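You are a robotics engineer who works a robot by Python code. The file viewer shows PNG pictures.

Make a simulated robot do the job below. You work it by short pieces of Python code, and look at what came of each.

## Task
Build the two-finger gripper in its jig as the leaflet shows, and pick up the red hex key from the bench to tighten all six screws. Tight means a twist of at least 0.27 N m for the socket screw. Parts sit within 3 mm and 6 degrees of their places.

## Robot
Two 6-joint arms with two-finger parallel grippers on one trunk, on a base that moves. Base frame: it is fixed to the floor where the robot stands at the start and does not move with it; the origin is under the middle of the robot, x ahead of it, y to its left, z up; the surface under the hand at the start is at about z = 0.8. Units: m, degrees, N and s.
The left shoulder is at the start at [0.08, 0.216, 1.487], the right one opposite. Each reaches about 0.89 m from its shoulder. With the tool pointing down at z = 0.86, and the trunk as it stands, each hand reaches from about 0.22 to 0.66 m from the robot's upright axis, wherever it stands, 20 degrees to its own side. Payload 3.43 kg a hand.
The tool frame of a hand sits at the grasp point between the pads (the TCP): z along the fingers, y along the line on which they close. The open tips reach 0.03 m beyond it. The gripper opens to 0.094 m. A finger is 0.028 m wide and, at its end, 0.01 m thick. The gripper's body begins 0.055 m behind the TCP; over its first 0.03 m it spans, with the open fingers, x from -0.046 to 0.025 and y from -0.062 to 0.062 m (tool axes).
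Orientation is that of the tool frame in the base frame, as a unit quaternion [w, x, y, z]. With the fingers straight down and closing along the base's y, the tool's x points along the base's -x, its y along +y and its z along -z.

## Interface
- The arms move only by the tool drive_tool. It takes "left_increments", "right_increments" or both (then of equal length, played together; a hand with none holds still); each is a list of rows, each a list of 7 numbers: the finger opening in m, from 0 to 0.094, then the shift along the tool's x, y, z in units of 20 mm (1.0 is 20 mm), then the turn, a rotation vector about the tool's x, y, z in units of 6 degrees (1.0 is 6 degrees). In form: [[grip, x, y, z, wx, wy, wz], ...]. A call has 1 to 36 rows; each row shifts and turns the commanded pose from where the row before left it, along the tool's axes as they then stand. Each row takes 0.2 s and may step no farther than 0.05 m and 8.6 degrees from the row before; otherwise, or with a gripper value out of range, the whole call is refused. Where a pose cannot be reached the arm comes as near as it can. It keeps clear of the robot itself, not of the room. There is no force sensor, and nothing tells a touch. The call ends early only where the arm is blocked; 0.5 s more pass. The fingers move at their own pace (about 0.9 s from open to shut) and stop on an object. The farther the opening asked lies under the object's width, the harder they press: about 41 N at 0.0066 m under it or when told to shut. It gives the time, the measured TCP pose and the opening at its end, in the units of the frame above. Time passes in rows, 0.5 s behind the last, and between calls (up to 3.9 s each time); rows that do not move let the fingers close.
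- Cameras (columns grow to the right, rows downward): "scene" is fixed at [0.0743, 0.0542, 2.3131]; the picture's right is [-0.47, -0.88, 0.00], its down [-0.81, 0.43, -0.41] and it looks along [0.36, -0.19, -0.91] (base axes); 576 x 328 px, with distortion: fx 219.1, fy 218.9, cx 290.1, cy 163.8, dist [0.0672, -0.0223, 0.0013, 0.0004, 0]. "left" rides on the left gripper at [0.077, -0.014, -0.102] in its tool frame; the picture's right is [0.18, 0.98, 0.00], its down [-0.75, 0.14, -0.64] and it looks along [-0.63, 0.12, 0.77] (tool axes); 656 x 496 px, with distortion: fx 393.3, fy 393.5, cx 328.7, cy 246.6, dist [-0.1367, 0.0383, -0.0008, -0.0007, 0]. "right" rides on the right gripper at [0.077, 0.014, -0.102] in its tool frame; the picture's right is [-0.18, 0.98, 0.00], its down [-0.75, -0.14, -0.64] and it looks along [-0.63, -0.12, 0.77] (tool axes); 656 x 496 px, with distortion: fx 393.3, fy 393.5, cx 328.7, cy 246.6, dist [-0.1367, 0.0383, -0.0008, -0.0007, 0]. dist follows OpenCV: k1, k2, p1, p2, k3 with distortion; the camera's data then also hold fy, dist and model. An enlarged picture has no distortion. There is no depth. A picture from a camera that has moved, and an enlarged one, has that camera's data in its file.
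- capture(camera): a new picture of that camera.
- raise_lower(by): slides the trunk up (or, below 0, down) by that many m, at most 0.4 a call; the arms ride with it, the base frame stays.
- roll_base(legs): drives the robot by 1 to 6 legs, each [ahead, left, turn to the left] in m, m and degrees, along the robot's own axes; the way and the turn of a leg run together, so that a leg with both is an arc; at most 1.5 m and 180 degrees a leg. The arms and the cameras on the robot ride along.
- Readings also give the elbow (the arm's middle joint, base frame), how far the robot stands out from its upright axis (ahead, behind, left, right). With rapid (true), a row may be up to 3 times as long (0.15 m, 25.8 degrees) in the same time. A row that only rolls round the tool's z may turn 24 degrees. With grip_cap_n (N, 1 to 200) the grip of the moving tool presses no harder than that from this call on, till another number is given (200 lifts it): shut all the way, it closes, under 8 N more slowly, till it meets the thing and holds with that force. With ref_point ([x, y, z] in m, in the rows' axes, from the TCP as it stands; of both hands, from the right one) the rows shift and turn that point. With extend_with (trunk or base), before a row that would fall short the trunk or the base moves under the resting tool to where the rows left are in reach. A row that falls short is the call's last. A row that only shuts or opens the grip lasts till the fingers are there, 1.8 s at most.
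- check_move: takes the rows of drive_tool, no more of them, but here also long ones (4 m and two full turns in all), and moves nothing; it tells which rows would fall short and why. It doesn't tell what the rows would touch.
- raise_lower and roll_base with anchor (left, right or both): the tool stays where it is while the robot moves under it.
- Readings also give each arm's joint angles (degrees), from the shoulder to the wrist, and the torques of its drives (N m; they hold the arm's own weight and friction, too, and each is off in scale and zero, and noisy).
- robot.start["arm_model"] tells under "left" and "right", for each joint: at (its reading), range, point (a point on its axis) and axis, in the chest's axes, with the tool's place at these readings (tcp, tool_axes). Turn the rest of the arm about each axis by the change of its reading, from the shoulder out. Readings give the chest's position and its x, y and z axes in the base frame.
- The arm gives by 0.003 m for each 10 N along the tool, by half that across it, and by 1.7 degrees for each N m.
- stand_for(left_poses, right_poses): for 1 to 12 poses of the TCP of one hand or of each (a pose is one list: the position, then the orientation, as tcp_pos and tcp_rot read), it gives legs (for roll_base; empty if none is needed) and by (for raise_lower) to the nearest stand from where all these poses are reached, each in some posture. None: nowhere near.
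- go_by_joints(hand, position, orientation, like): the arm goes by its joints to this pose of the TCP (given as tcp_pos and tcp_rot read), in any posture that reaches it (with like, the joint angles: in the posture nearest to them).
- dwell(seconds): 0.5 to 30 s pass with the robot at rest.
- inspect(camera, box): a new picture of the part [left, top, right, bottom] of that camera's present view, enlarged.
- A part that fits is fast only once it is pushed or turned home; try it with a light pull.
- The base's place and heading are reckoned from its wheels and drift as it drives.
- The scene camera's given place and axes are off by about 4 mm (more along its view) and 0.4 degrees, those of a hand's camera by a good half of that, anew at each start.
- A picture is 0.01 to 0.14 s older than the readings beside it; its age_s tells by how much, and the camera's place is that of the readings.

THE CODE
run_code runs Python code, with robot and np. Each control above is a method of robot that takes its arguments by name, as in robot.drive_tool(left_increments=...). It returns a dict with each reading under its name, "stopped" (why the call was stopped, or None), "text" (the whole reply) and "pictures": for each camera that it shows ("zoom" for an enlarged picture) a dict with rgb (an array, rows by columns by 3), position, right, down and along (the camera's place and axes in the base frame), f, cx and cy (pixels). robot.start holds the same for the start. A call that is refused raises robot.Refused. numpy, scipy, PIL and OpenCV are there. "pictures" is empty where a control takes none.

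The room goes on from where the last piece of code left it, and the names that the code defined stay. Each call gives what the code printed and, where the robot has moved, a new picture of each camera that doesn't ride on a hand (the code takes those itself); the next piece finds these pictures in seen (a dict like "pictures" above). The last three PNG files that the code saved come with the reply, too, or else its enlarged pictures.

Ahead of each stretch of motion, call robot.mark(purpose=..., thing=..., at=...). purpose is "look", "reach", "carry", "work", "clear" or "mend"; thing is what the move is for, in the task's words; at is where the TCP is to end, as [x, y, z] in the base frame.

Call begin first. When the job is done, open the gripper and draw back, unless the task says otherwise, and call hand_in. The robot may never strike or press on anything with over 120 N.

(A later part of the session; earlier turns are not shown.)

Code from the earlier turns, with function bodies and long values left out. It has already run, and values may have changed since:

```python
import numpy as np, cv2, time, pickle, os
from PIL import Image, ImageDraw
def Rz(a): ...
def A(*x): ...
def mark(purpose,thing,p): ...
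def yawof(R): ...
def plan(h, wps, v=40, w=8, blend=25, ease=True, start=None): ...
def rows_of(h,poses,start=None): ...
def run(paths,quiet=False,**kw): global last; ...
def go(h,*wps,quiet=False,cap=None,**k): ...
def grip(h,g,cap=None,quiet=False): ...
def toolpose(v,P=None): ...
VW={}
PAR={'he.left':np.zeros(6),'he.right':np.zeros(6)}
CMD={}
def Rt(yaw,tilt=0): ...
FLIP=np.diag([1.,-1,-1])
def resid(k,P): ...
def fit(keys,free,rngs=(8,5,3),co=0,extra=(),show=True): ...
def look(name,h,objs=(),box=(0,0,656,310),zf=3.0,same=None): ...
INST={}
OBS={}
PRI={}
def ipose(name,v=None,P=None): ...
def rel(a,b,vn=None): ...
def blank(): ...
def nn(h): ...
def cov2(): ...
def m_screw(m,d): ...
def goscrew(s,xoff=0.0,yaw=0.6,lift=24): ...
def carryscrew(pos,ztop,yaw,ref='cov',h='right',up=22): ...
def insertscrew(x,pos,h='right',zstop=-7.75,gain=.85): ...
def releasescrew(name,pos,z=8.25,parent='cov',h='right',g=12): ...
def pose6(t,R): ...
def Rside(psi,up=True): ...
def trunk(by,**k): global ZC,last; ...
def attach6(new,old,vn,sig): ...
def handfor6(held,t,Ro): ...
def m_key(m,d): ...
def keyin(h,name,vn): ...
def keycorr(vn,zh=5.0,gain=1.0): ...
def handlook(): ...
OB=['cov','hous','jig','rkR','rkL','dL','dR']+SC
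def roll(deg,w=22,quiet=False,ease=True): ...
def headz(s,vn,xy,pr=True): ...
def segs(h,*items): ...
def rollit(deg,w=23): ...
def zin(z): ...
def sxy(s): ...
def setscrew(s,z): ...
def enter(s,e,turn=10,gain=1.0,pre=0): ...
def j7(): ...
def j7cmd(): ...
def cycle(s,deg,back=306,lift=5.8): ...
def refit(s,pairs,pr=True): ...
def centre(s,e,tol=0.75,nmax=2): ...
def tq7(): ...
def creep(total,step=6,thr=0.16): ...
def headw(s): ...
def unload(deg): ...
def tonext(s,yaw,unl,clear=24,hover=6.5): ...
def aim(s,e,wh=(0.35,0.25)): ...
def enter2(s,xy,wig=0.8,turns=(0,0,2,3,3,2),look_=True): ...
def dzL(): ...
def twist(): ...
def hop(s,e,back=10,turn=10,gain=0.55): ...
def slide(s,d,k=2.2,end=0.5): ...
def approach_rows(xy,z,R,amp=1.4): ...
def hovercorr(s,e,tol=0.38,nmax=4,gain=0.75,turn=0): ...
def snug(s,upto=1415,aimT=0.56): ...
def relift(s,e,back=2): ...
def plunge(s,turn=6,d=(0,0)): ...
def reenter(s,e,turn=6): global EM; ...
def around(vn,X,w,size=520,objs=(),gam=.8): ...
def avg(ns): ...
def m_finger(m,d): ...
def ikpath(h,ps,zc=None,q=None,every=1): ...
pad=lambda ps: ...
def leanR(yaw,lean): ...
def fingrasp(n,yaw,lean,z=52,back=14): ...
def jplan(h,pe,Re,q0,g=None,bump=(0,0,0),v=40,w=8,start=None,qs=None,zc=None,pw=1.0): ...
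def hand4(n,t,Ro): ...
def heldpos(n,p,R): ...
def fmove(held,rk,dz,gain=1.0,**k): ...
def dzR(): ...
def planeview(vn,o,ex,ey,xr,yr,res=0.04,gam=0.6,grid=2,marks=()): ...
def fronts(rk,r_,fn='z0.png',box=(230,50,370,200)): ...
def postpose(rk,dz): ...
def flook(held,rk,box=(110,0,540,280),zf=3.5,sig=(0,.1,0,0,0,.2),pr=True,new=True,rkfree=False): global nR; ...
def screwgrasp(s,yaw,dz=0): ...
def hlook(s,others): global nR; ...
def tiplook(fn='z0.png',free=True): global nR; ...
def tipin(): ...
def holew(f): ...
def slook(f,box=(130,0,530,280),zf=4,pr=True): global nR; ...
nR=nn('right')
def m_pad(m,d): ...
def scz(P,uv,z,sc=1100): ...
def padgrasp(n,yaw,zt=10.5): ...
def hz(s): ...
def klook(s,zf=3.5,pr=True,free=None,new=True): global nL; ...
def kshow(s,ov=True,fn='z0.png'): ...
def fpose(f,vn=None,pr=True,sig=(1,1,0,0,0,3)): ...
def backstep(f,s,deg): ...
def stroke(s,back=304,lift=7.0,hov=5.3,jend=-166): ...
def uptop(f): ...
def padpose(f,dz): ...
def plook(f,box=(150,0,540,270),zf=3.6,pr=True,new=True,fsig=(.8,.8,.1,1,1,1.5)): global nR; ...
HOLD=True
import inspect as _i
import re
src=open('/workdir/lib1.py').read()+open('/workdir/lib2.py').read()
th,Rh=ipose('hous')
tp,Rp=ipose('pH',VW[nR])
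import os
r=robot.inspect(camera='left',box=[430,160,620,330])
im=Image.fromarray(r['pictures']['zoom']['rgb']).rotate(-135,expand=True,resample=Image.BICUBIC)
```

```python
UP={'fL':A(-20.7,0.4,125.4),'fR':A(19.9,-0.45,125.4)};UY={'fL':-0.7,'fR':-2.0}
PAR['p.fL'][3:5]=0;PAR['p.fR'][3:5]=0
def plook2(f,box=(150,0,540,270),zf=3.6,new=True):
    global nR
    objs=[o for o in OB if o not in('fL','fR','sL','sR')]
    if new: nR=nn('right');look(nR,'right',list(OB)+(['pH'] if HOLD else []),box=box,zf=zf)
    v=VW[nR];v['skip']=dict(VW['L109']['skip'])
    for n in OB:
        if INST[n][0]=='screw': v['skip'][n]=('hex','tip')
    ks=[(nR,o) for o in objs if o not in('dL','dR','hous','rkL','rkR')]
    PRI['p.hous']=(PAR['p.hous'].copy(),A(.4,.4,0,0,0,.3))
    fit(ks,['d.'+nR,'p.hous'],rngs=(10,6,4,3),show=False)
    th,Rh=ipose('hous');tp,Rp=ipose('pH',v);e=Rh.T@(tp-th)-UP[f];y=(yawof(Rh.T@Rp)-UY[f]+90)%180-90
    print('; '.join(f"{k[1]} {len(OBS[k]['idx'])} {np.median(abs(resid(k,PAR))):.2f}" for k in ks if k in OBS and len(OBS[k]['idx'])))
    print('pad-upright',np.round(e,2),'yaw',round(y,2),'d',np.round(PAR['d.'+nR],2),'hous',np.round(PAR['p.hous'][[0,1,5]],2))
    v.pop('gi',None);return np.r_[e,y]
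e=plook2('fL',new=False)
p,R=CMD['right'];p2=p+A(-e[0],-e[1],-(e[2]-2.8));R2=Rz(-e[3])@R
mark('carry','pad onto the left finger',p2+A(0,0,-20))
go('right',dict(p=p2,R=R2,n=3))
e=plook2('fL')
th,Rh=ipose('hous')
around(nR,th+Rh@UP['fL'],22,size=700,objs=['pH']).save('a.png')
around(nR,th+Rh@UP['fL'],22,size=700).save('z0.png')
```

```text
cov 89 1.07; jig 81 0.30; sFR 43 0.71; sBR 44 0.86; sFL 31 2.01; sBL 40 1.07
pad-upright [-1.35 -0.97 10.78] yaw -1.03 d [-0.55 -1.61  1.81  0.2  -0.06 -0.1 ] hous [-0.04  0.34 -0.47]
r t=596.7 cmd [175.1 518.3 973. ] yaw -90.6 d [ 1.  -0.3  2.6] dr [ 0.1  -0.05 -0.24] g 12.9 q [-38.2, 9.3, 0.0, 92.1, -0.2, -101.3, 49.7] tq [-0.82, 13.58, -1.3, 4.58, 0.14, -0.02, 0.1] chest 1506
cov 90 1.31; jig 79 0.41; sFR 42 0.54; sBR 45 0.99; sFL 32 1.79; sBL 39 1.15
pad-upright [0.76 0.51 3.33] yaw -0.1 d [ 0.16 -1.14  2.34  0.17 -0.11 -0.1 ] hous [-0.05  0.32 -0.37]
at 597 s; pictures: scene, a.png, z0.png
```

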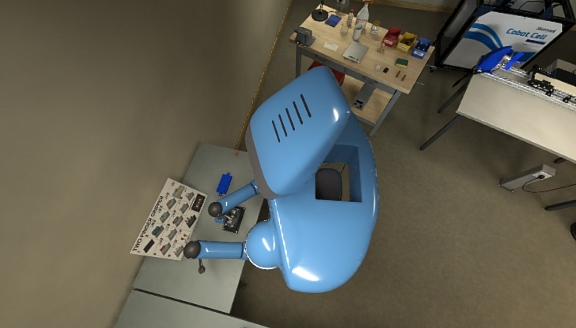

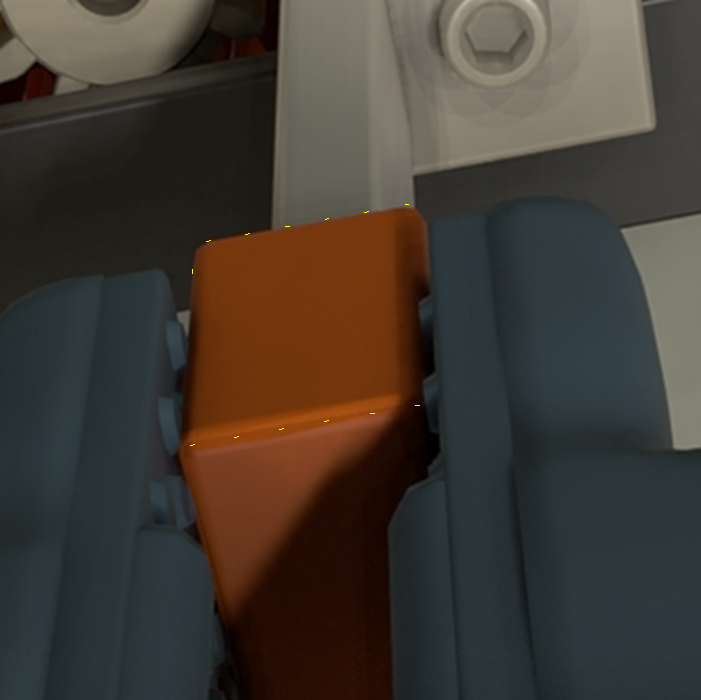

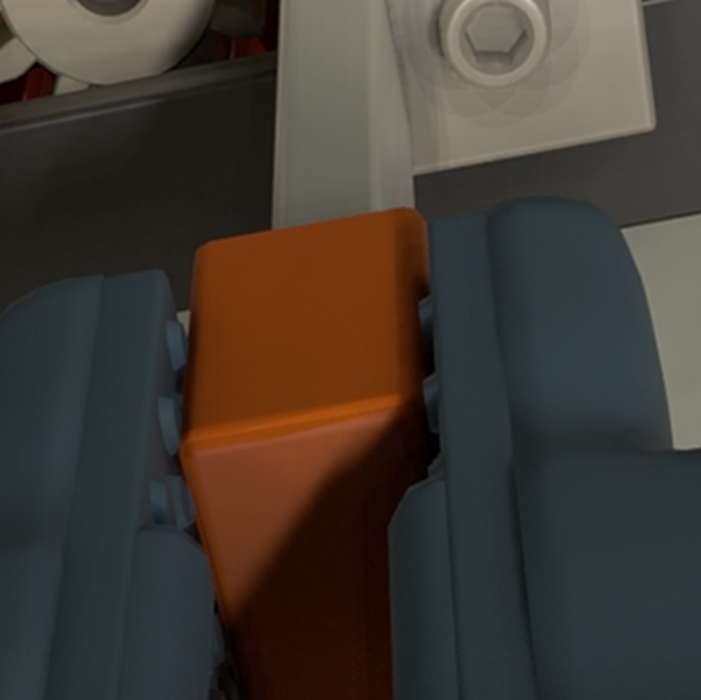

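```python
print(dzR())
p,R=CMD['right'];p2=p+A(-0.45,-0.3,-7.0)
mark('work','pad onto the left finger',p2+A(0,0,-14))
go('right',dict(p=p+A(-0.45,-0.3,-2.2),n=1),dict(p=p2,n=2),ease=False,blend=1)
print(dzR())
e=plook2('fL')
around(nR,th+Rh@UP['fL'],22,size=700,objs=['pH']).save('a.png')
```

```text
[ 0.3226 -0.7941  3.0575]
r t=597.6 cmd [174.7 518.  966. ] yaw -90.6 d [ 1.3 -0.7  2.5] dr [ 0.21 -0.1  -0.24] g 12.9 q [-38.5, 9.1, 0.0, 90.9, -0.2, -100.0, 49.9] tq [-0.1, 13.81, -0.61, 4.41, 0.12, -0.07, 0.08] chest 1506
[ 0.1325 -2.8008  1.9351]
cov 89 1.08; jig 79 0.41; sFR 45 0.63; sBR 45 0.96; sFL 33 1.67; sBL 40 0.92
pad-upright [-0.06 -0.85 -4.2 ] yaw -0.06 d [-0.31 -2.18  1.81  0.19 -0.15 -0.08] hous [-0.12  0.34 -0.39]
at 598 s; pictures: scene, a.png
```

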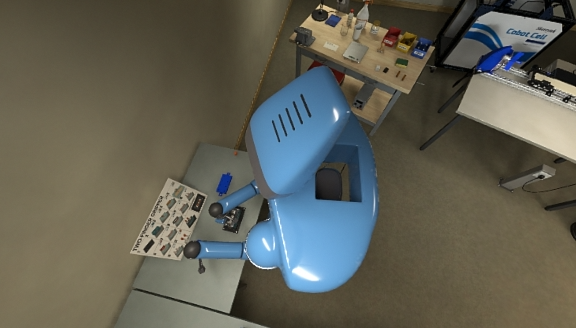

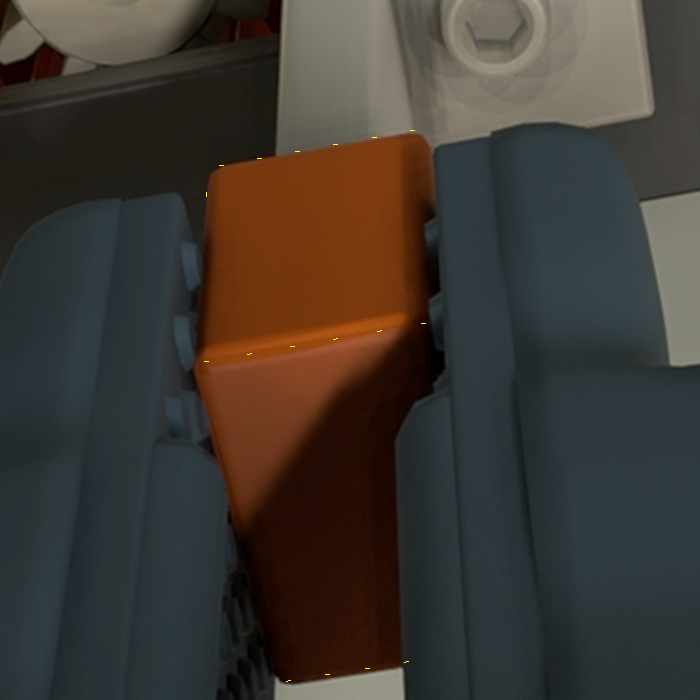

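```python
p,R=CMD['right'];p2=p+A(0,0.3,-12.0)
go('right',dict(p=p2,n=4),ease=False,blend=1)
print(dzR())
e=plook2('fL')
around(nR,th+Rh@(UP['fL']-A(0,0,12)),24,size=700,objs=['pH']).save('a.png')
```

```text
r t=598.7 cmd [174.7 518.3 954. ] yaw -90.6 d [ 1.6 -0.4  4.3] dr [ 0.21 -0.1  -0.24] g 12.8 q [-38.3, 9.2, 0.0, 89.1, -0.2, -98.2, 49.8] tq [-0.82, 13.07, -0.54, 3.11, -0.01, 0.01, 0.11] chest 1506
[ 0.0323 -1.0983  4.6237]
cov 88 1.29; jig 80 0.40; sFR 42 0.75; sBR 45 0.80; sFL 37 1.85; sBL 39 1.12
pad-upright [  0.04  -0.1  -13.83] yaw -0.07 d [-0.12 -1.72  4.19  0.17 -0.07 -0.1 ] hous [-0.07  0.33 -0.41]
at 599 s; pictures: scene, a.png
```

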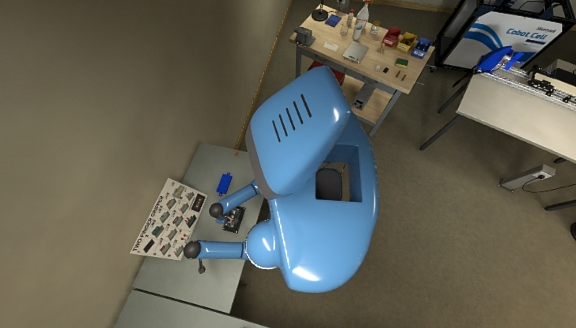

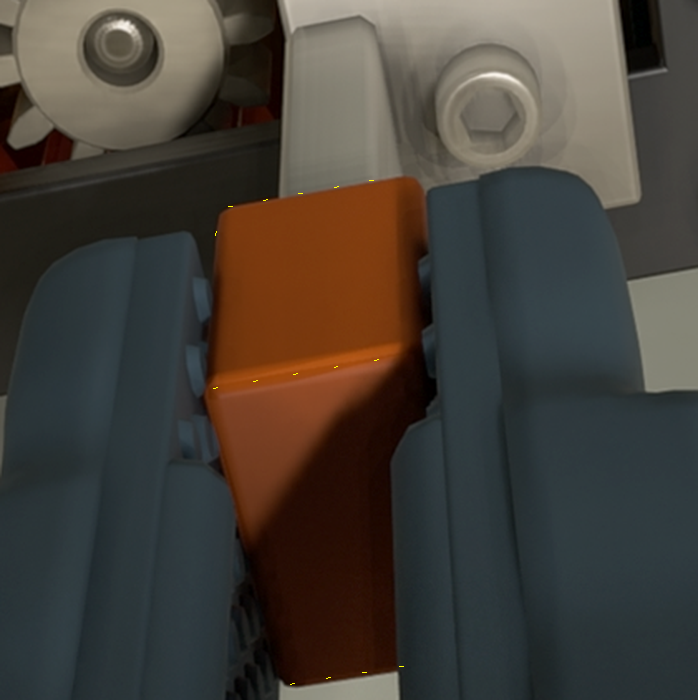

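```python
p,R=CMD['right'];p2=p+A(0,0,-5.0)
go('right',dict(p=p2,n=3),ease=False,blend=1)
print(dzR())
e=plook2('fL')
around(nR,th+Rh@(UP['fL']-A(0,0,12)),24,size=700,objs=['pH']).save('a.png')
```

```text
r t=599.7 cmd [174.7 518.3 949. ] yaw -90.6 d [ 0.9 -0.8  4.3] dr [ 0.21 -0.1  -0.24] g 12.8 q [-38.4, 9.2, 0.0, 88.2, -0.2, -97.4, 49.8] tq [-1.13, 11.51, -1.22, 2.78, 0.23, 0.23, 0.04] chest 1506
[-0.2517 -1.8069  4.6027]
cov 86 1.25; jig 80 0.34; sFR 43 0.73; sBR 42 0.94; sFL 37 1.11; sBL 43 0.97
pad-upright [ -0.03  -0.16 -18.59] yaw -0.03 d [-0.25 -1.76  4.42  0.18 -0.13 -0.08] hous [-0.09  0.36 -0.42]
at 600 s; pictures: scene, a.png
```

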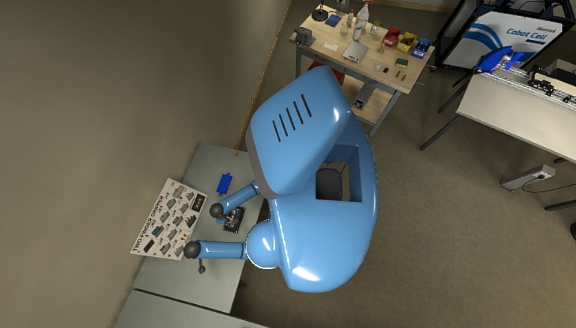

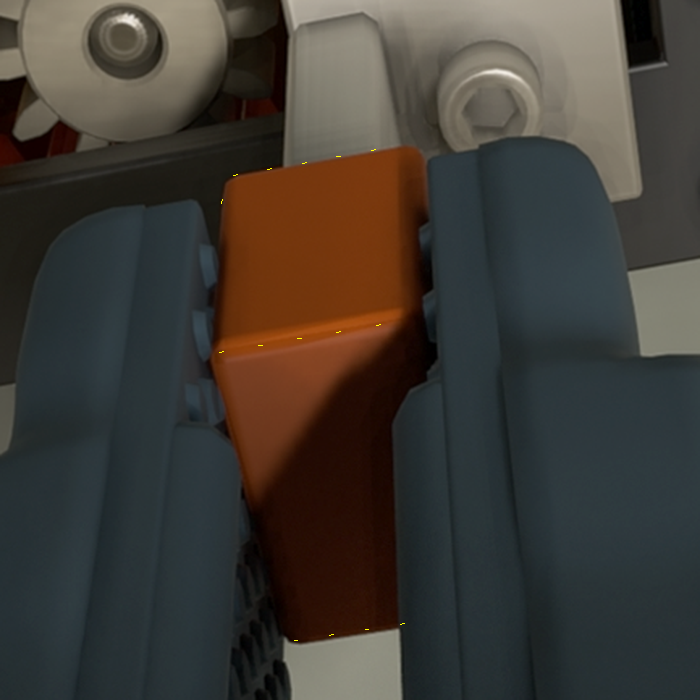

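```python
p,R=CMD['right'];p2=p+A(0,0,-6.5)
go('right',dict(p=p2,n=3),ease=False,blend=1)
print(dzR())
e=plook2('fL')
around(nR,th+Rh@(UP['fL']-A(0,0,12)),24,size=700,objs=['pH']).save('a.png')
```

```text
r t=600.4 cmd [174.7 518.3 942.5] yaw -90.6 d [ 0.9 -1.9  9.3] dr [ 0.36 -0.04 -0.24] g 12.8 q [-38.4, 9.3, 0.0, 87.7, -0.2, -96.8, 49.8] tq [-0.92, 8.23, -0.63, -0.2, 0.28, 0.61, 0.05] chest 1507
[-1.273  -0.9214  9.0377]
cov 87 0.88; jig 79 0.30; sFR 35 1.09; sBR 28 0.98; sFL 38 1.60; sBL 41 0.48
pad-upright [ -0.31   0.11 -20.55] yaw -0.04 d [-0.3  -1.65  8.96  0.27 -0.05 -0.11] hous [ 0.08  0.25 -0.44]
at 600 s; pictures: scene, a.png
```

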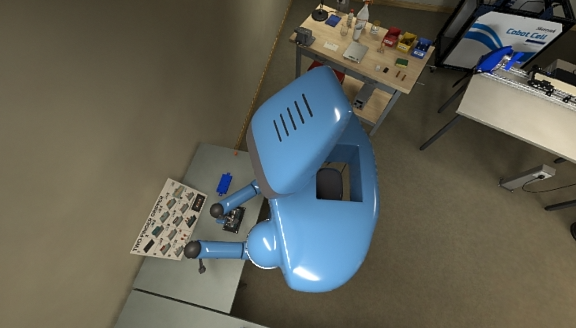

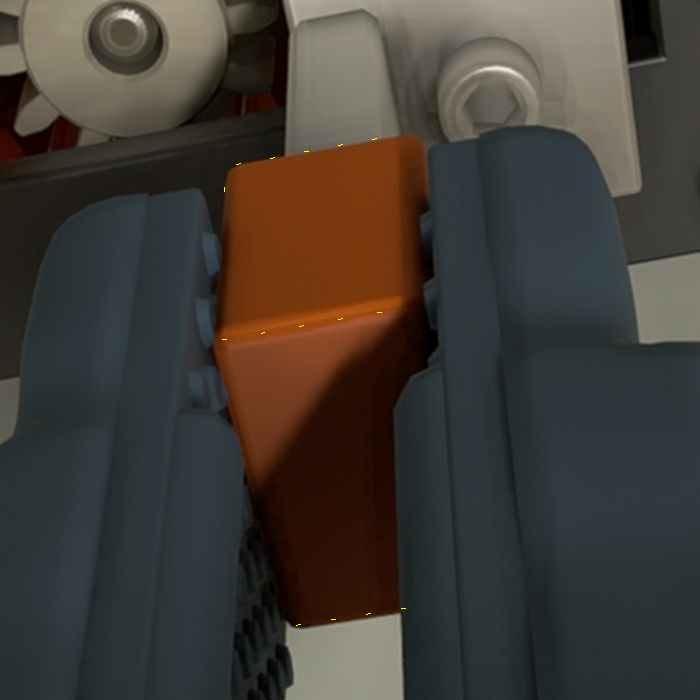

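```python
p,R=CMD['right'];p2=A(p[0],p[1],952.3)
mark('work','light pull on the pad',p2)
go('right',dict(p=p2,n=3),ease=False,blend=1)
print(dzR())
e=plook2('fL')
around(nR,th+Rh@(UP['fL']-A(0,0,12)),24,size=700,objs=['pH']).save('a.png')
```

```text
r t=601.5 cmd [174.7 518.3 952.3] yaw -90.6 d [ 2.2 -0.6  0.7] dr [ 0.21 -0.1  -0.08] g 12.8 q [-38.3, 9.1, 0.0, 88.4, -0.2, -97.5, 49.7] tq [-0.78, 16.51, -0.83, 5.09, 0.05, -0.11, 0.05] chest 1507
[ 0.6925 -1.6698  1.7428]
cov 76 1.12; jig 80 0.51; sFR 43 0.26; sBR 45 0.93; sFL 40 2.00; sBL 39 0.85
pad-upright [  0.67   0.03 -18.51] yaw -0.08 d [ 0.5  -1.53  1.25  0.15 -0.21 -0.08] hous [ 0.01  0.39 -0.37]
at 601 s; pictures: scene, a.png
```

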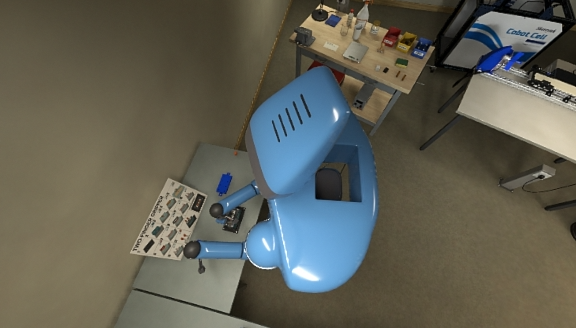

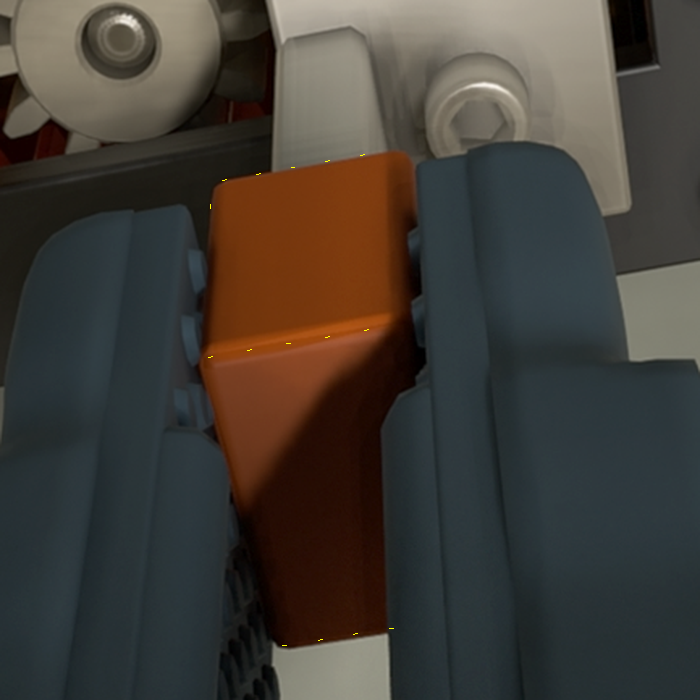

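```python
p,R=CMD['right']
pg,Rg=padgrasp('pd2',-163.9,9.0);pg=pg-A(0.9,-1.5,0.7);ph=pg+A(0,0,34);print(pg,ph)
p1=A(p[0]-0.3,p[1],947.0)
ps=plan('right',[dict(p=A(p1[0],p1[1],995),g=26,v=22),dict(p=A(260,548,1000),R=Rt(-103),g=30),dict(p=ph+A(-25,-8,30),R=Rt(-159),g=34),dict(p=ph,R=Rg,v=20)],start=(p1,R,24))
print(len(ps))
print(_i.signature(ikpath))
ck=robot.check_move(right_increments=rows_of('right',[(p1,R,0)]+ps));print(ck['text'])
```

```text
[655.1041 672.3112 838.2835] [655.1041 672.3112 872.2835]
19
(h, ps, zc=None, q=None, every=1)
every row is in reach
at 601 s; pictures: scene
```

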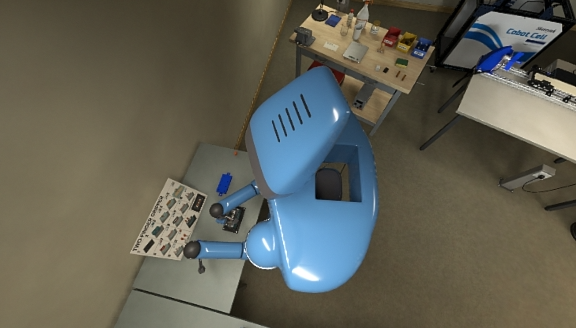

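```python
mark('work','pad onto the left finger',p1)
go('right',dict(p=p1,n=2),ease=False,blend=1);print(dzR())
e=plook2('fL')
mark('clear','pad on the left finger',A(p1[0],p1[1],995))
grip('right',24);HOLD=False
nR=nn('right');look(nR,'right',list(OB),box=(150,0,540,270),zf=3.6);around(nR,th+Rh@(UP['fL']-A(0,0,12)),34,size=700).save('z0.png')
mark('reach','second pad',ph)
run({'right':ps})
print(INST['pd2'],PAR['p.pd2'])
nR=nn('right');look(nR,'right',['pd2'],box=(200,0,500,240),zf=4)
around(nR,ipose('pd2')[0]+A(0,0,12),30,size=700,objs=['pd2']).save('a.png')
```

```text
r t=602.1 cmd [174.4 518.3 947. ] yaw -90.6 d [ 1.6 -1.7  5.6] dr [ 0.26  0.01 -0.08] g 12.8 q [-38.2, 9.2, 0.0, 87.9, -0.1, -97.0, 49.7] tq [-1.0, 12.38, -0.74, 2.7, 0.2, 0.35, 0.02] chest 1506
[ 0.4822 -0.7372  4.9749]
cov 85 1.26; jig 79 0.41; sFR 43 0.82; sBR 36 1.24; sFL 40 1.40; sBL 40 1.38
pad-upright [  0.04   0.38 -19.87] yaw -0.26 d [ 0.2  -1.17  5.19  0.18 -0.2  -0.13] hous [ 0.04  0.47 -0.24]
r t=603.1 cmd [174.4 518.3 947. ] yaw -90.6 d [ 1.6 -0.5  2.4] dr [ 0.26  0.01 -0.08] g 23.9 q [-38.3, 9.1, 0.0, 87.5, -0.2, -96.5, 49.8] tq [-0.57, 13.96, -0.52, 4.78, 0.12, -0.08, 0.02] chest 1506
r t=607.4 cmd [655.1 672.3 872.3] yaw -163.9 d [ 1.4 -0.6  0.5] dr [ 0.11 -0.2   0.11] g 34.1 q [32.3, 18.9, 0.0, 60.0, -0.1, -78.8, 52.2] tq [-0.77, 17.41, -1.34, 4.06, 0.08, -0.09, 0.06] chest 1506
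('pad', 'table') [656.0042 670.8112   0.       0.       0.     -73.8567]
at 607 s; pictures: scene, z0.png, a.png
```

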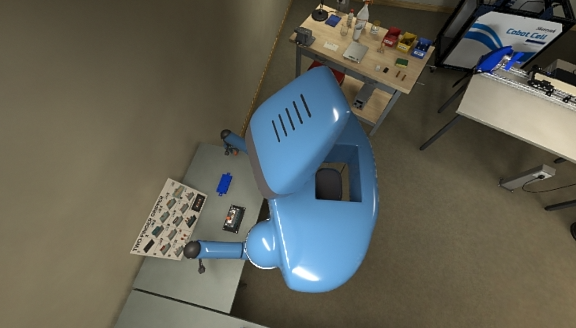

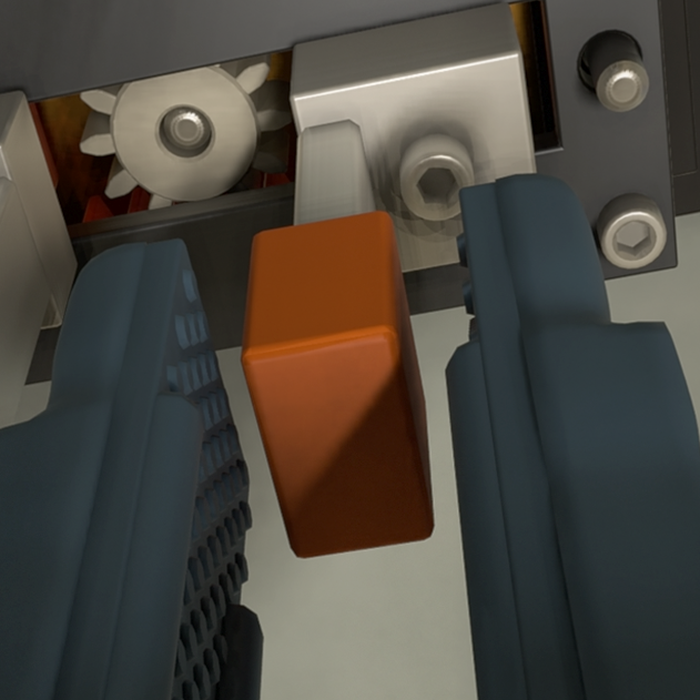

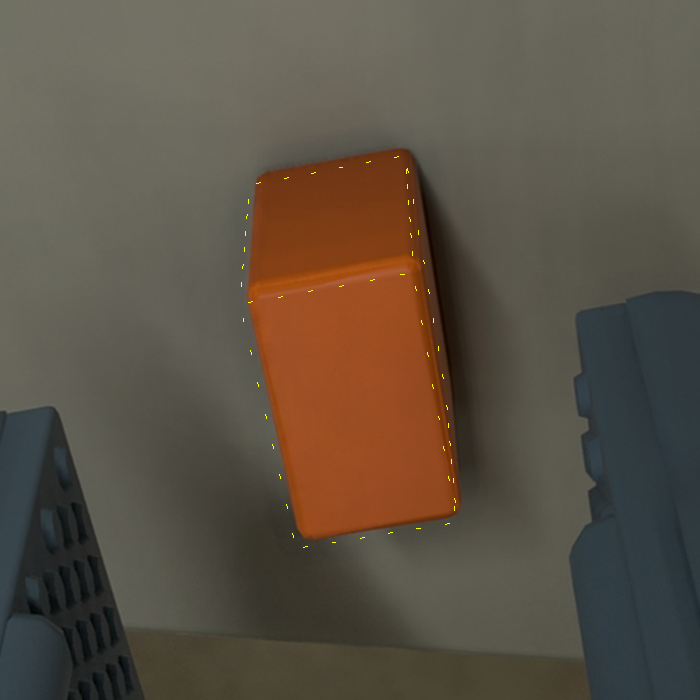

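```python
print(PRI.get('p.pd2'),PRI.get('d.'+nR),PAR['d.'+nR])
PRI['p.pd2']=(PAR['p.pd2'].copy(),A(3,3,0,0,0,4))
fit([(nR,'pd2')],['p.pd2'],rngs=(20,12,6,4),show=False)
print(PAR['p.pd2'],len(OBS[(nR,'pd2')]['idx']),np.median(abs(resid((nR,'pd2'),PAR))))
around(nR,ipose('pd2')[0]+A(0,0,12),30,size=700,objs=['pd2']).save('a.png')
t,Q=toolpose(VW[nR],PAR);print(t,t-CMD['right'][0]);print((Q@FLIP).T@(ipose('pd2')[0]-t), yawof(Q), PAR['p.pd2'][5])
```

```text
(array([655.9527, 670.7725,   0.    ,   0.    ,   0.    , -73.8424]), array([2., 2., 0., 0., 0., 2.])) (array([ 0.4531, -1.9705,  0.5314,  0.0642, -0.1114,  0.1276]), array([0.4 , 0.4 , 0.35, 0.06, 0.06, 0.06])) [ 0.4531 -1.9705  0.5314  0.0642 -0.1114  0.1276]
[655.1965 671.1759   0.       0.       0.     -74.3931] 60 0.433923443408776
[655.5572 670.3408 872.8149] [ 0.4531 -1.9705  0.5314]
[  0.2718  -0.8637 -72.8307] -163.77246438770683 -74.3931321099876
at 607 s; pictures: a.png
```

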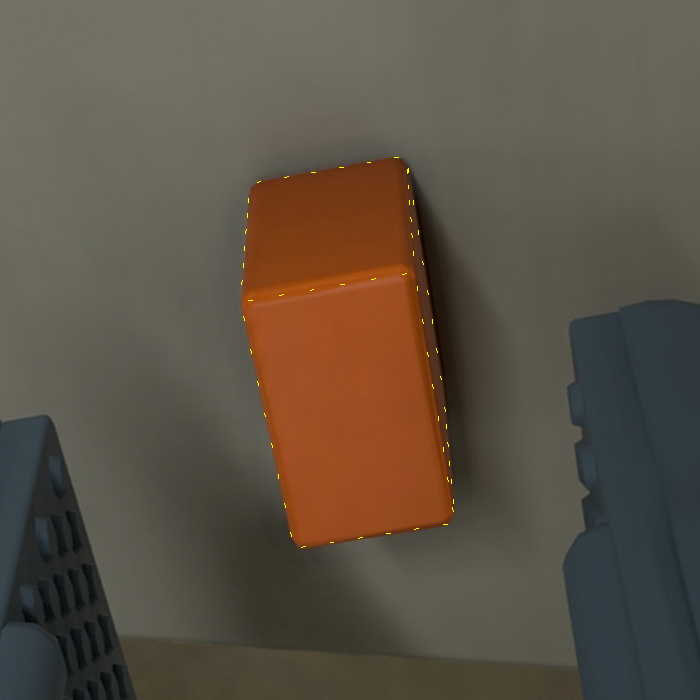

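```python
pg,Rg=padgrasp('pd2',-164.4,9.0);pg=pg-A(0.7,-1.3,0.7)
mark('reach','second pad',pg)
go('right',dict(p=pg,R=Rg,g=24,v=14))
grip('right',0)
print(PAR['p.pH'],PRI.get('p.pH'))
PH1=PAR['p.pH'].copy()
nR=nn('right');look(nR,'right',['pH'],box=(200,0,500,240),zf=4)
PRI['p.pH']=(A(0,0,-39.3,0,0,90),A(1.5,.3,.5,.3,.3,.5))
fit([(nR,'pH')],['p.pH'],rngs=(16,10,6,4),show=False)
print(PAR['p.pH'],len(OBS[(nR,'pH')]['idx']),np.median(abs(resid((nR,'pH'),PAR))))
around(nR,ipose('pH',VW[nR])[0]+A(0,0,12),26,size=700,objs=['pH']).save('a.png')
```

```text
r t=608.4 cmd [654.5 672.5 838.3] yaw -164.4 d [ 1.3 -1.5  1.2] dr [0.   0.   0.02] g 23.9 q [32.3, 21.9, 0.0, 49.1, -0.1, -70.9, 52.8] tq [0.02, 17.76, -0.99, 3.37, 0.16, -0.18, -0.08] chest 1506
r t=609.1 cmd [654.5 672.5 838.3] yaw -164.4 d [ 0.8 -0.7  1.5] dr [-0.1  -0.05  0.02] g 13.1 q [32.2, 21.9, 0.0, 49.0, -0.1, -70.9, 52.9] tq [-0.07, 17.1, -1.08, 3.44, 0.07, -0.11, 0.0] chest 1506
[ -0.1   -0.05 -39.25   0.     0.    90.2 ] (array([ -0.1585,   0.6441, -39.2498,   0.0259,  -0.02  ,  90.7012]), array([0.2, 0.2, 0.2, 0.3, 0.3, 0.5]))
[ -1.1426  -0.1099 -38.6965  -0.0063   0.144   89.8746] 15 0.5576146475594639
at 609 s; pictures: scene, a.png
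```

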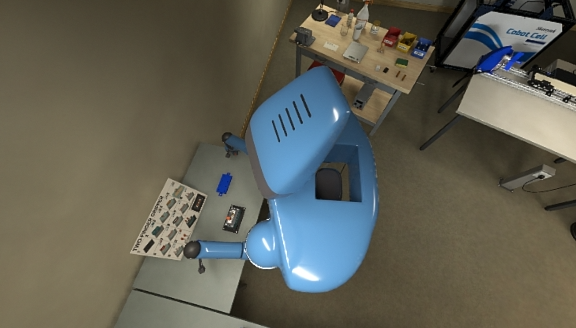

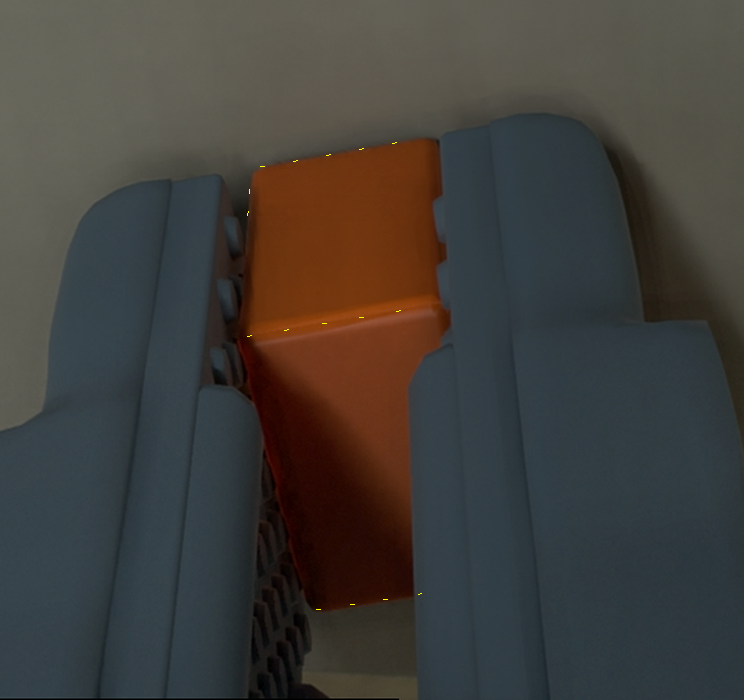

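```python
PAR['p.pH']=A(-0.85,-0.05,-39.1,0,0,90.0);HOLD=True
th,Rh=ipose('hous');pt,Rq=hand4('pH',th+Rh@(UP['fR']+A(0,0,11)),Rh@Rz(UY['fR']));pt=pt-A(0.1,-1.6,1.6);print(pt,yawof(Rq))
p,R=CMD['right']
ps=plan('right',[dict(p=p+A(-4,-2,30),v=20),dict(p=A(560,640,935),R=Rt(-148)),dict(p=A(290,540,998),R=Rt(-102)),dict(p=pt+A(10,3,10),R=Rq),dict(p=pt,v=15)])
print(len(ps));ck=robot.check_move(right_increments=rows_of('right',ps));print(ck['text'])
if 'every row' in ck['text']:
    mark('carry','second pad onto the right finger',pt)
    run({'right':ps})
    e=plook2('fR')
    PRI['p.pH']=(A(-0.85,-0.05,-39.1,0,0,90),A(1.,.3,.2,.2,.2,.4));P0=PAR['p.pH'].copy()
    fit([(nR,'pH')],['p.pH'],rngs=(10,6,4),show=False);print(PAR['p.pH'])
    Image.fromarray(VW[nR]['rgb']).save('z0.png')
    around(nR,th+Rh@UP['fR'],22,size=700,objs=['pH']).save('a.png')
```

```text
[215.1935 517.1982 981.2827] -91.58816977918792
17
every row is in reach
r t=612.8 cmd [215.2 517.2 981.3] yaw -91.6 d [ 0.6 -0.1  1.9] dr [ 0.16  0.02 -0.14] g 13.0 q [-34.3, 4.7, 0.0, 99.2, 0.0, -103.9, 46.8] tq [0.03, 12.34, -0.79, 5.22, 0.12, -0.07, 0.06] chest 1506
cov 96 1.37; jig 79 0.48; sFR 44 0.61; sBR 31 1.56; sFL 38 1.79; sBL 40 0.86
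pad-upright [ 0.45  0.88 11.41] yaw 0.04 d [ 0.51 -0.76  2.01 -0.01 -0.05 -0.11] hous [ 0.04  0.47 -0.39]
[ -1.278   -0.1324 -39.0919   0.0094   0.1199  90.0136]
at 613 s; pictures: scene, z0.png, a.png
```

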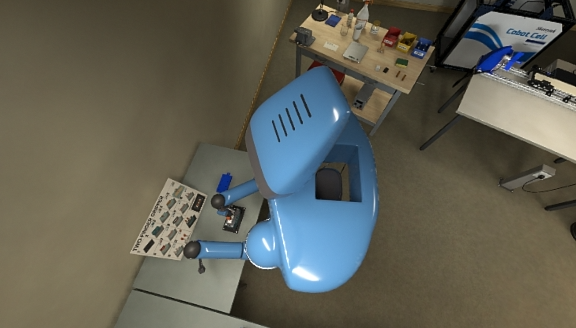

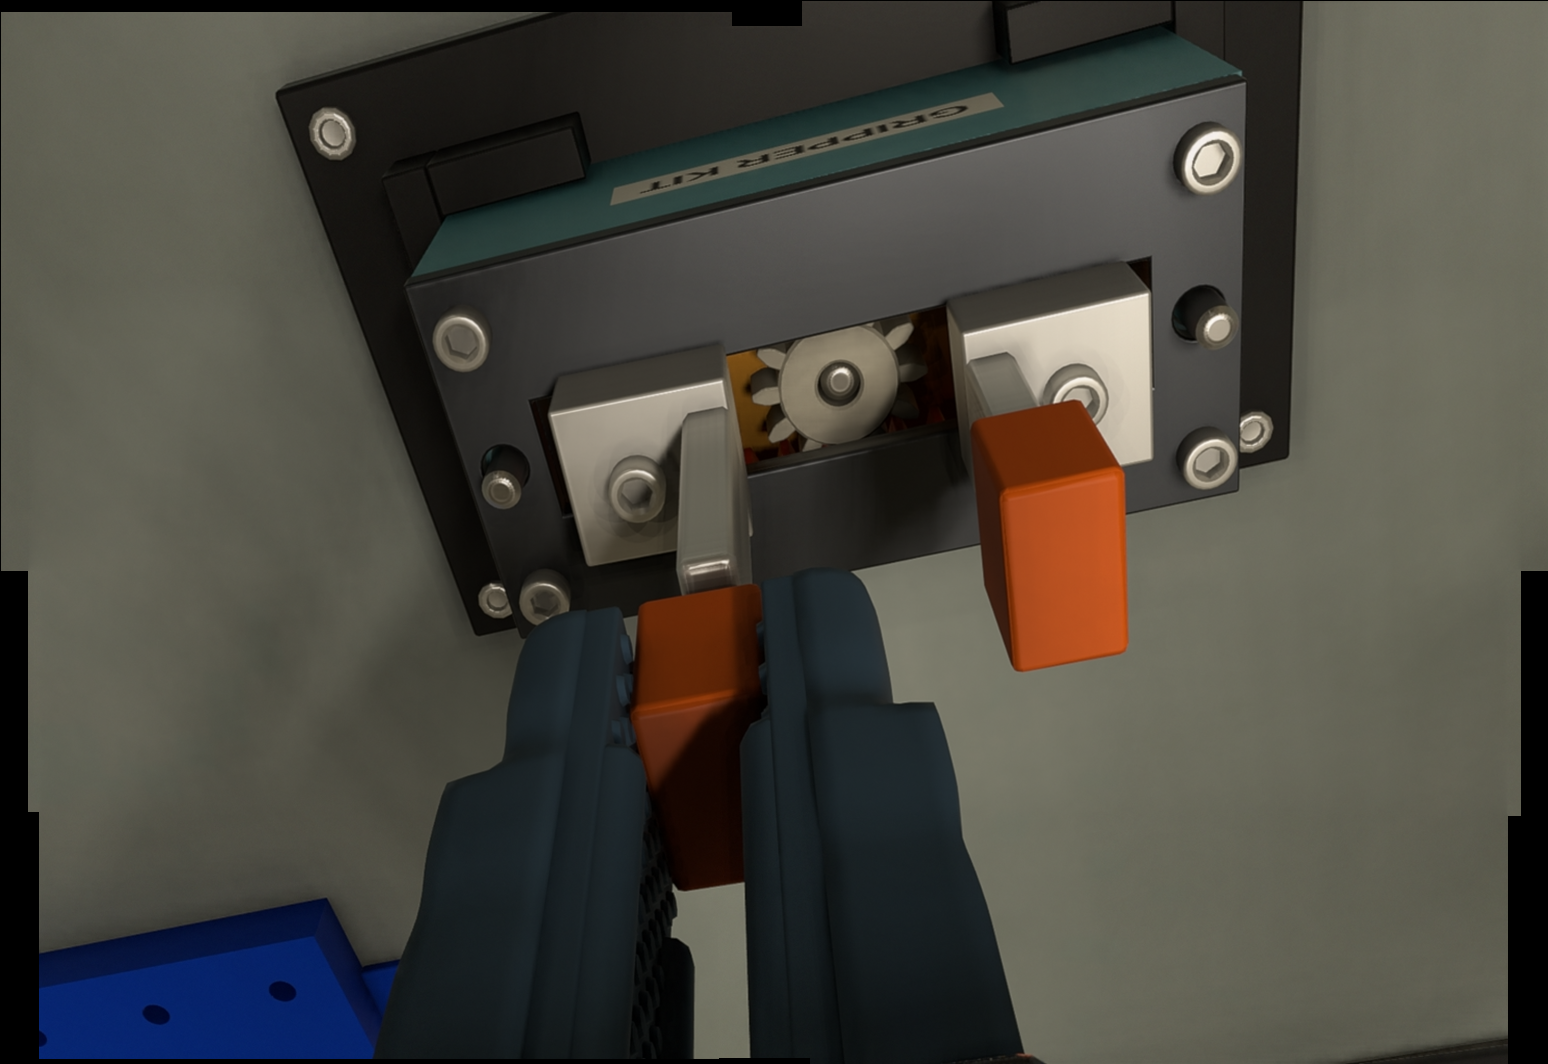

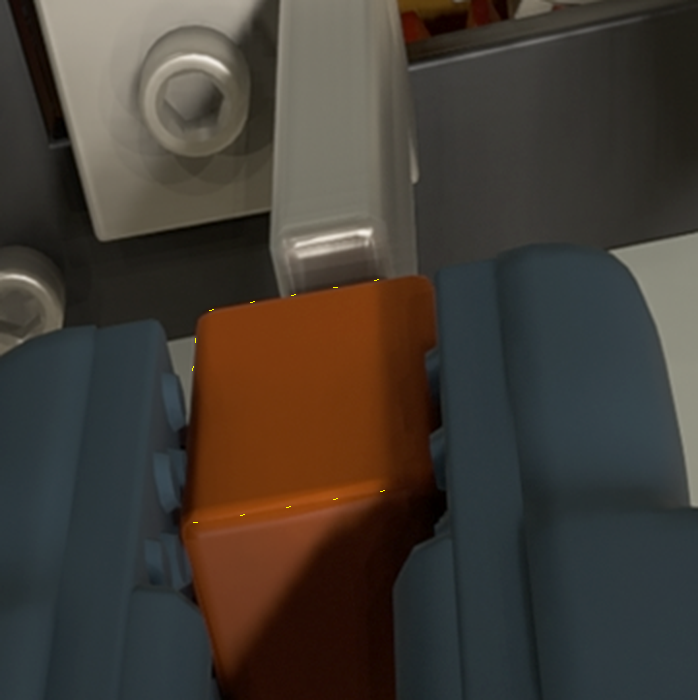

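```python
th,Rh=ipose('hous')
im=planeview(nR,th+Rh@A(0,0,125.4),Rh[:,0],Rh[:,1],(10,30),(-14,6),res=0.03,gam=0.8,grid=2);im.save('a.png')
im=planeview('R344',th+Rh@A(0,0,125.4),Rh[:,0],Rh[:,1],(10,30),(-14,10),res=0.03,gam=0.8,grid=2);im.save('z0.png')
im=planeview('R344',th+Rh@A(0,0,125.4),Rh[:,0],Rh[:,1],(-30,-10),(-14,6),res=0.03,gam=0.8,grid=2);im.save('z1.png')
e=plook2('fR',new=False)
```

```text
cov 96 1.04; jig 79 0.48; sFR 43 0.32; sBR 31 1.46; sFL 36 1.54; sBL 41 0.70
pad-upright [ 0.43  1.34 11.44] yaw 0.08 d [ 0.51 -0.71  2.03 -0.03 -0.04 -0.11] hous [-0.01  0.48 -0.42]
at 613 s; pictures: a.png, z0.png, z1.png
```

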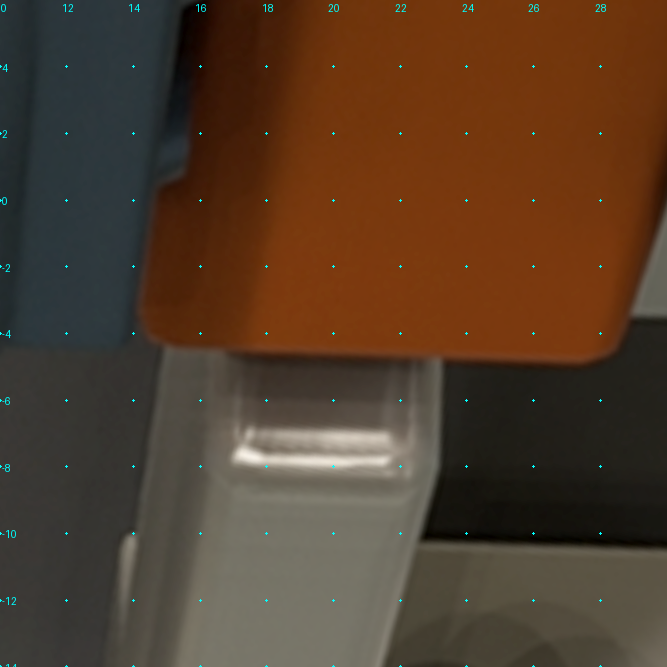

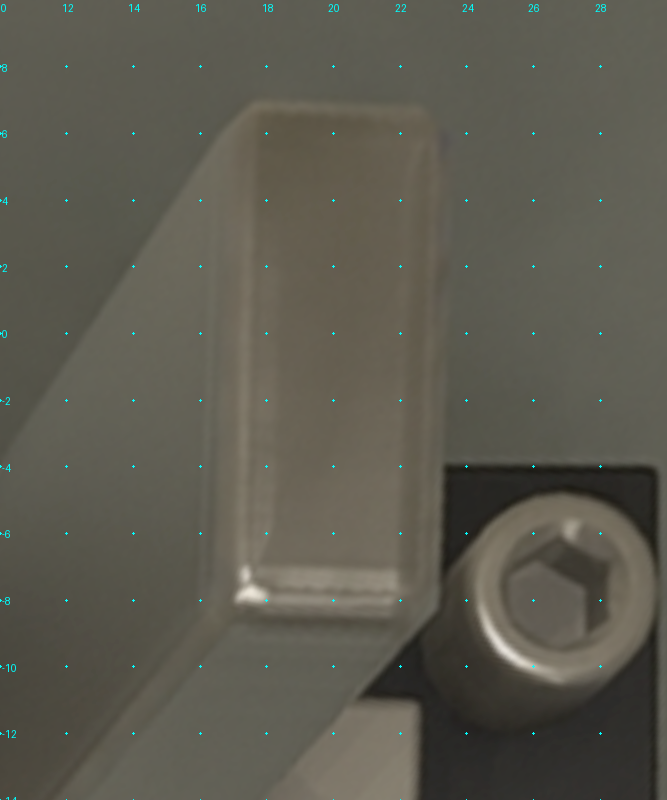

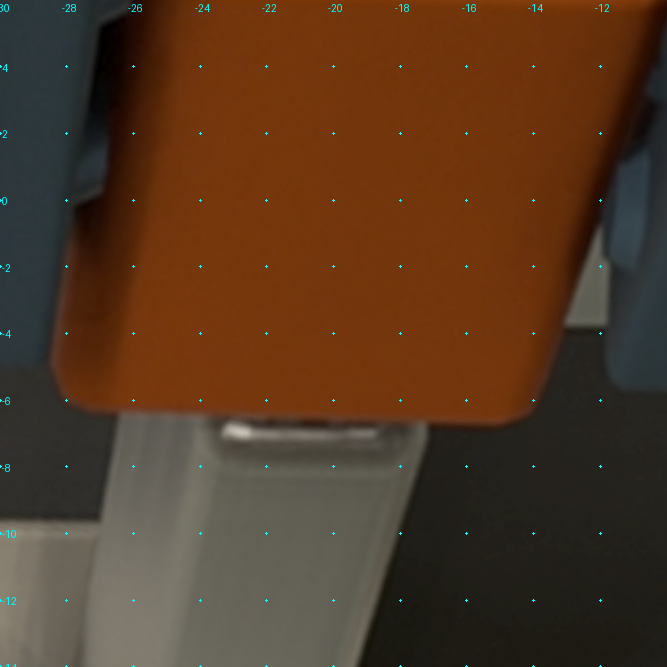

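```python
UP['fR']=A(19.85,-0.45,125.4)
p,R=CMD['right'];p2=p+A(-0.15,-0.5,-9.0)
go('right',dict(p=p2,n=3))
e=plook2('fR');print(dzR())
around(nR,th+Rh@UP['fR'],22,size=700,objs=['pH']).save('a.png')
```

```text
r t=614.3 cmd [215.  516.7 972.3] yaw -91.6 d [ 1.7 -2.   1.8] dr [ 0.16  0.02 -0.24] g 13.0 q [-34.4, 4.3, 0.0, 98.0, 0.0, -102.2, 46.9] tq [-0.19, 13.01, -1.13, 4.33, 0.06, -0.03, 0.0] chest 1506
cov 94 1.42; jig 77 0.09; sFR 43 1.33; sBR 6 1.20; sFL 38 1.84; sBL 41 0.84
pad-upright [0.46 0.1  2.07] yaw 0.05 d [ 0.97 -1.64  1.66  0.06  0.07 -0.11] hous [ 0.25  0.35 -0.39]
[ 0.9554 -1.8092  1.8651]
at 614 s; pictures: scene, a.png
```

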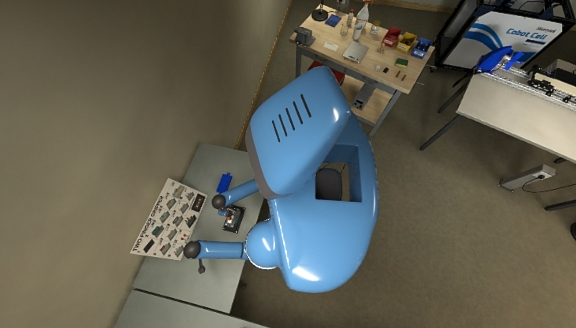

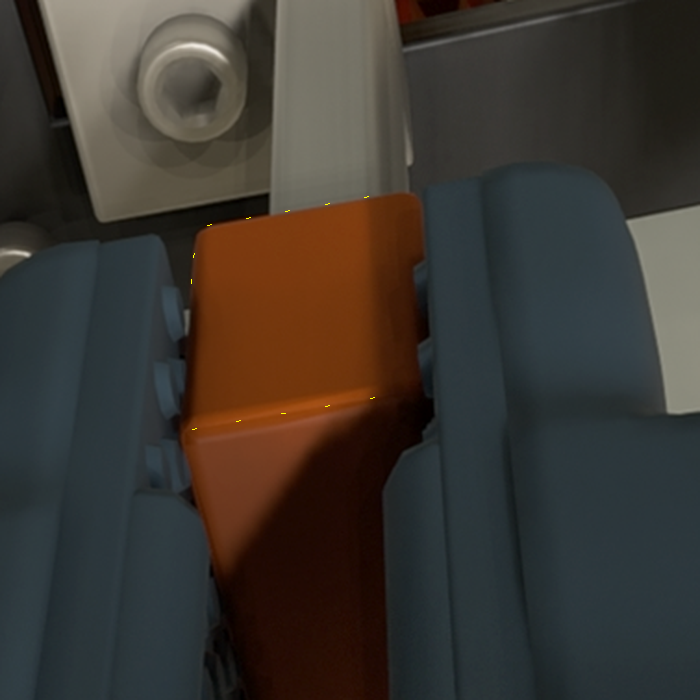

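```python
p,R=CMD['right'];p2=p+A(-0.45,0,-6.5)
mark('work','second pad onto the right finger',p2+A(0,0,-16))
go('right',dict(p=p+A(-0.45,0,-1.5),n=1),dict(p=p2,n=2),ease=False,blend=1)
print(dzR())
e=plook2('fR')
around(nR,th+Rh@UP['fR'],22,size=700,objs=['pH']).save('a.png')
```

```text
r t=615.2 cmd [214.6 516.7 965.8] yaw -91.6 d [ 1.8 -1.   1.2] dr [ 0.   -0.04 -0.24] g 13.0 q [-34.4, 4.3, 0.0, 96.8, 0.0, -101.0, 46.9] tq [-1.09, 11.93, -0.52, 4.39, 0.03, -0.08, -0.02] chest 1506
[ 0.9864 -1.3915  1.6956]
cov 94 1.36; jig 78 0.17; sFR 45 1.38; sFL 39 1.41; sBL 39 0.85
pad-upright [ 0.06  0.7  -4.93] yaw 0.04 d [ 1.09 -1.13  1.16  0.09  0.08 -0.1 ] hous [ 0.3   0.28 -0.38]
at 615 s; pictures: scene, a.png
```

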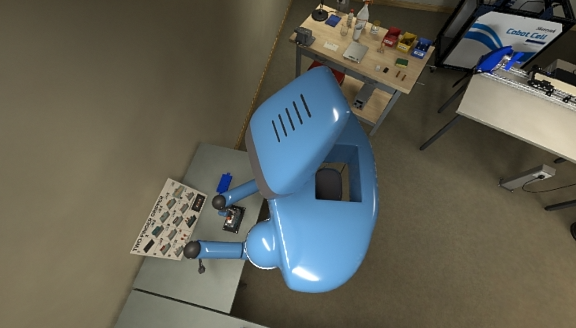

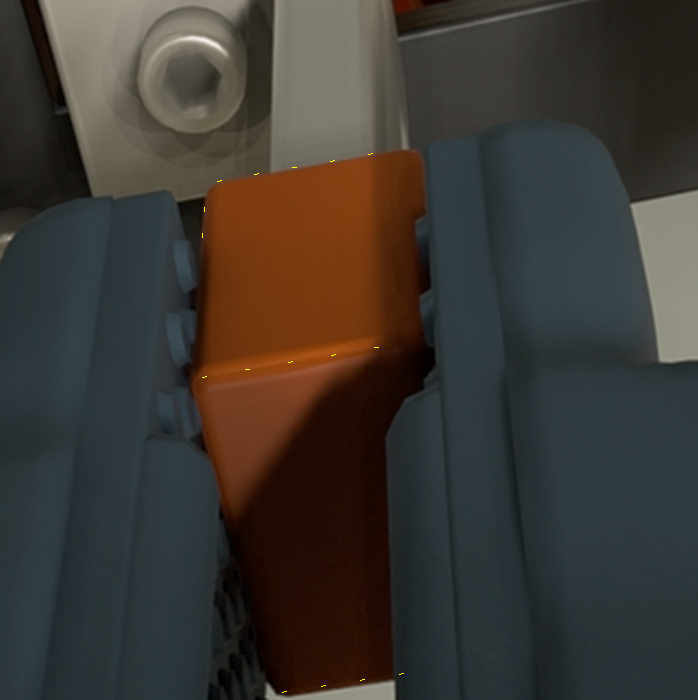

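```python
p,R=CMD['right'];p2=A(p[0],p[1]-0.2,942.3)
go('right',dict(p=p2,n=6),ease=False,blend=1)
print(dzR())
e=plook2('fR')
around(nR,th+Rh@(A(5,0,113)),40,size=900,objs=['pH']).save('a.png')
```

```text
r t=616.7 cmd [214.6 516.5 942.3] yaw -91.6 d [ 0.6 -0.8 10.2] dr [ 0.31  0.07 -0.24] g 13.0 q [-34.5, 4.4, 0.0, 93.7, -0.1, -97.9, 47.0] tq [-1.73, 4.5, -1.4, -0.27, 0.17, 0.28, -0.06] chest 1507
[-0.5487 -0.1101  8.5769]
cov 92 1.52; jig 79 0.19; sFR 43 1.16; sBR 7 2.02; sFL 40 1.23; sBL 41 1.06
pad-upright [ -0.93   0.37 -20.23] yaw -0.05 d [ 0.05 -1.03  9.34  0.19  0.11 -0.16] hous [ 0.25  0.56 -0.34]
at 617 s; pictures: scene, a.png
```

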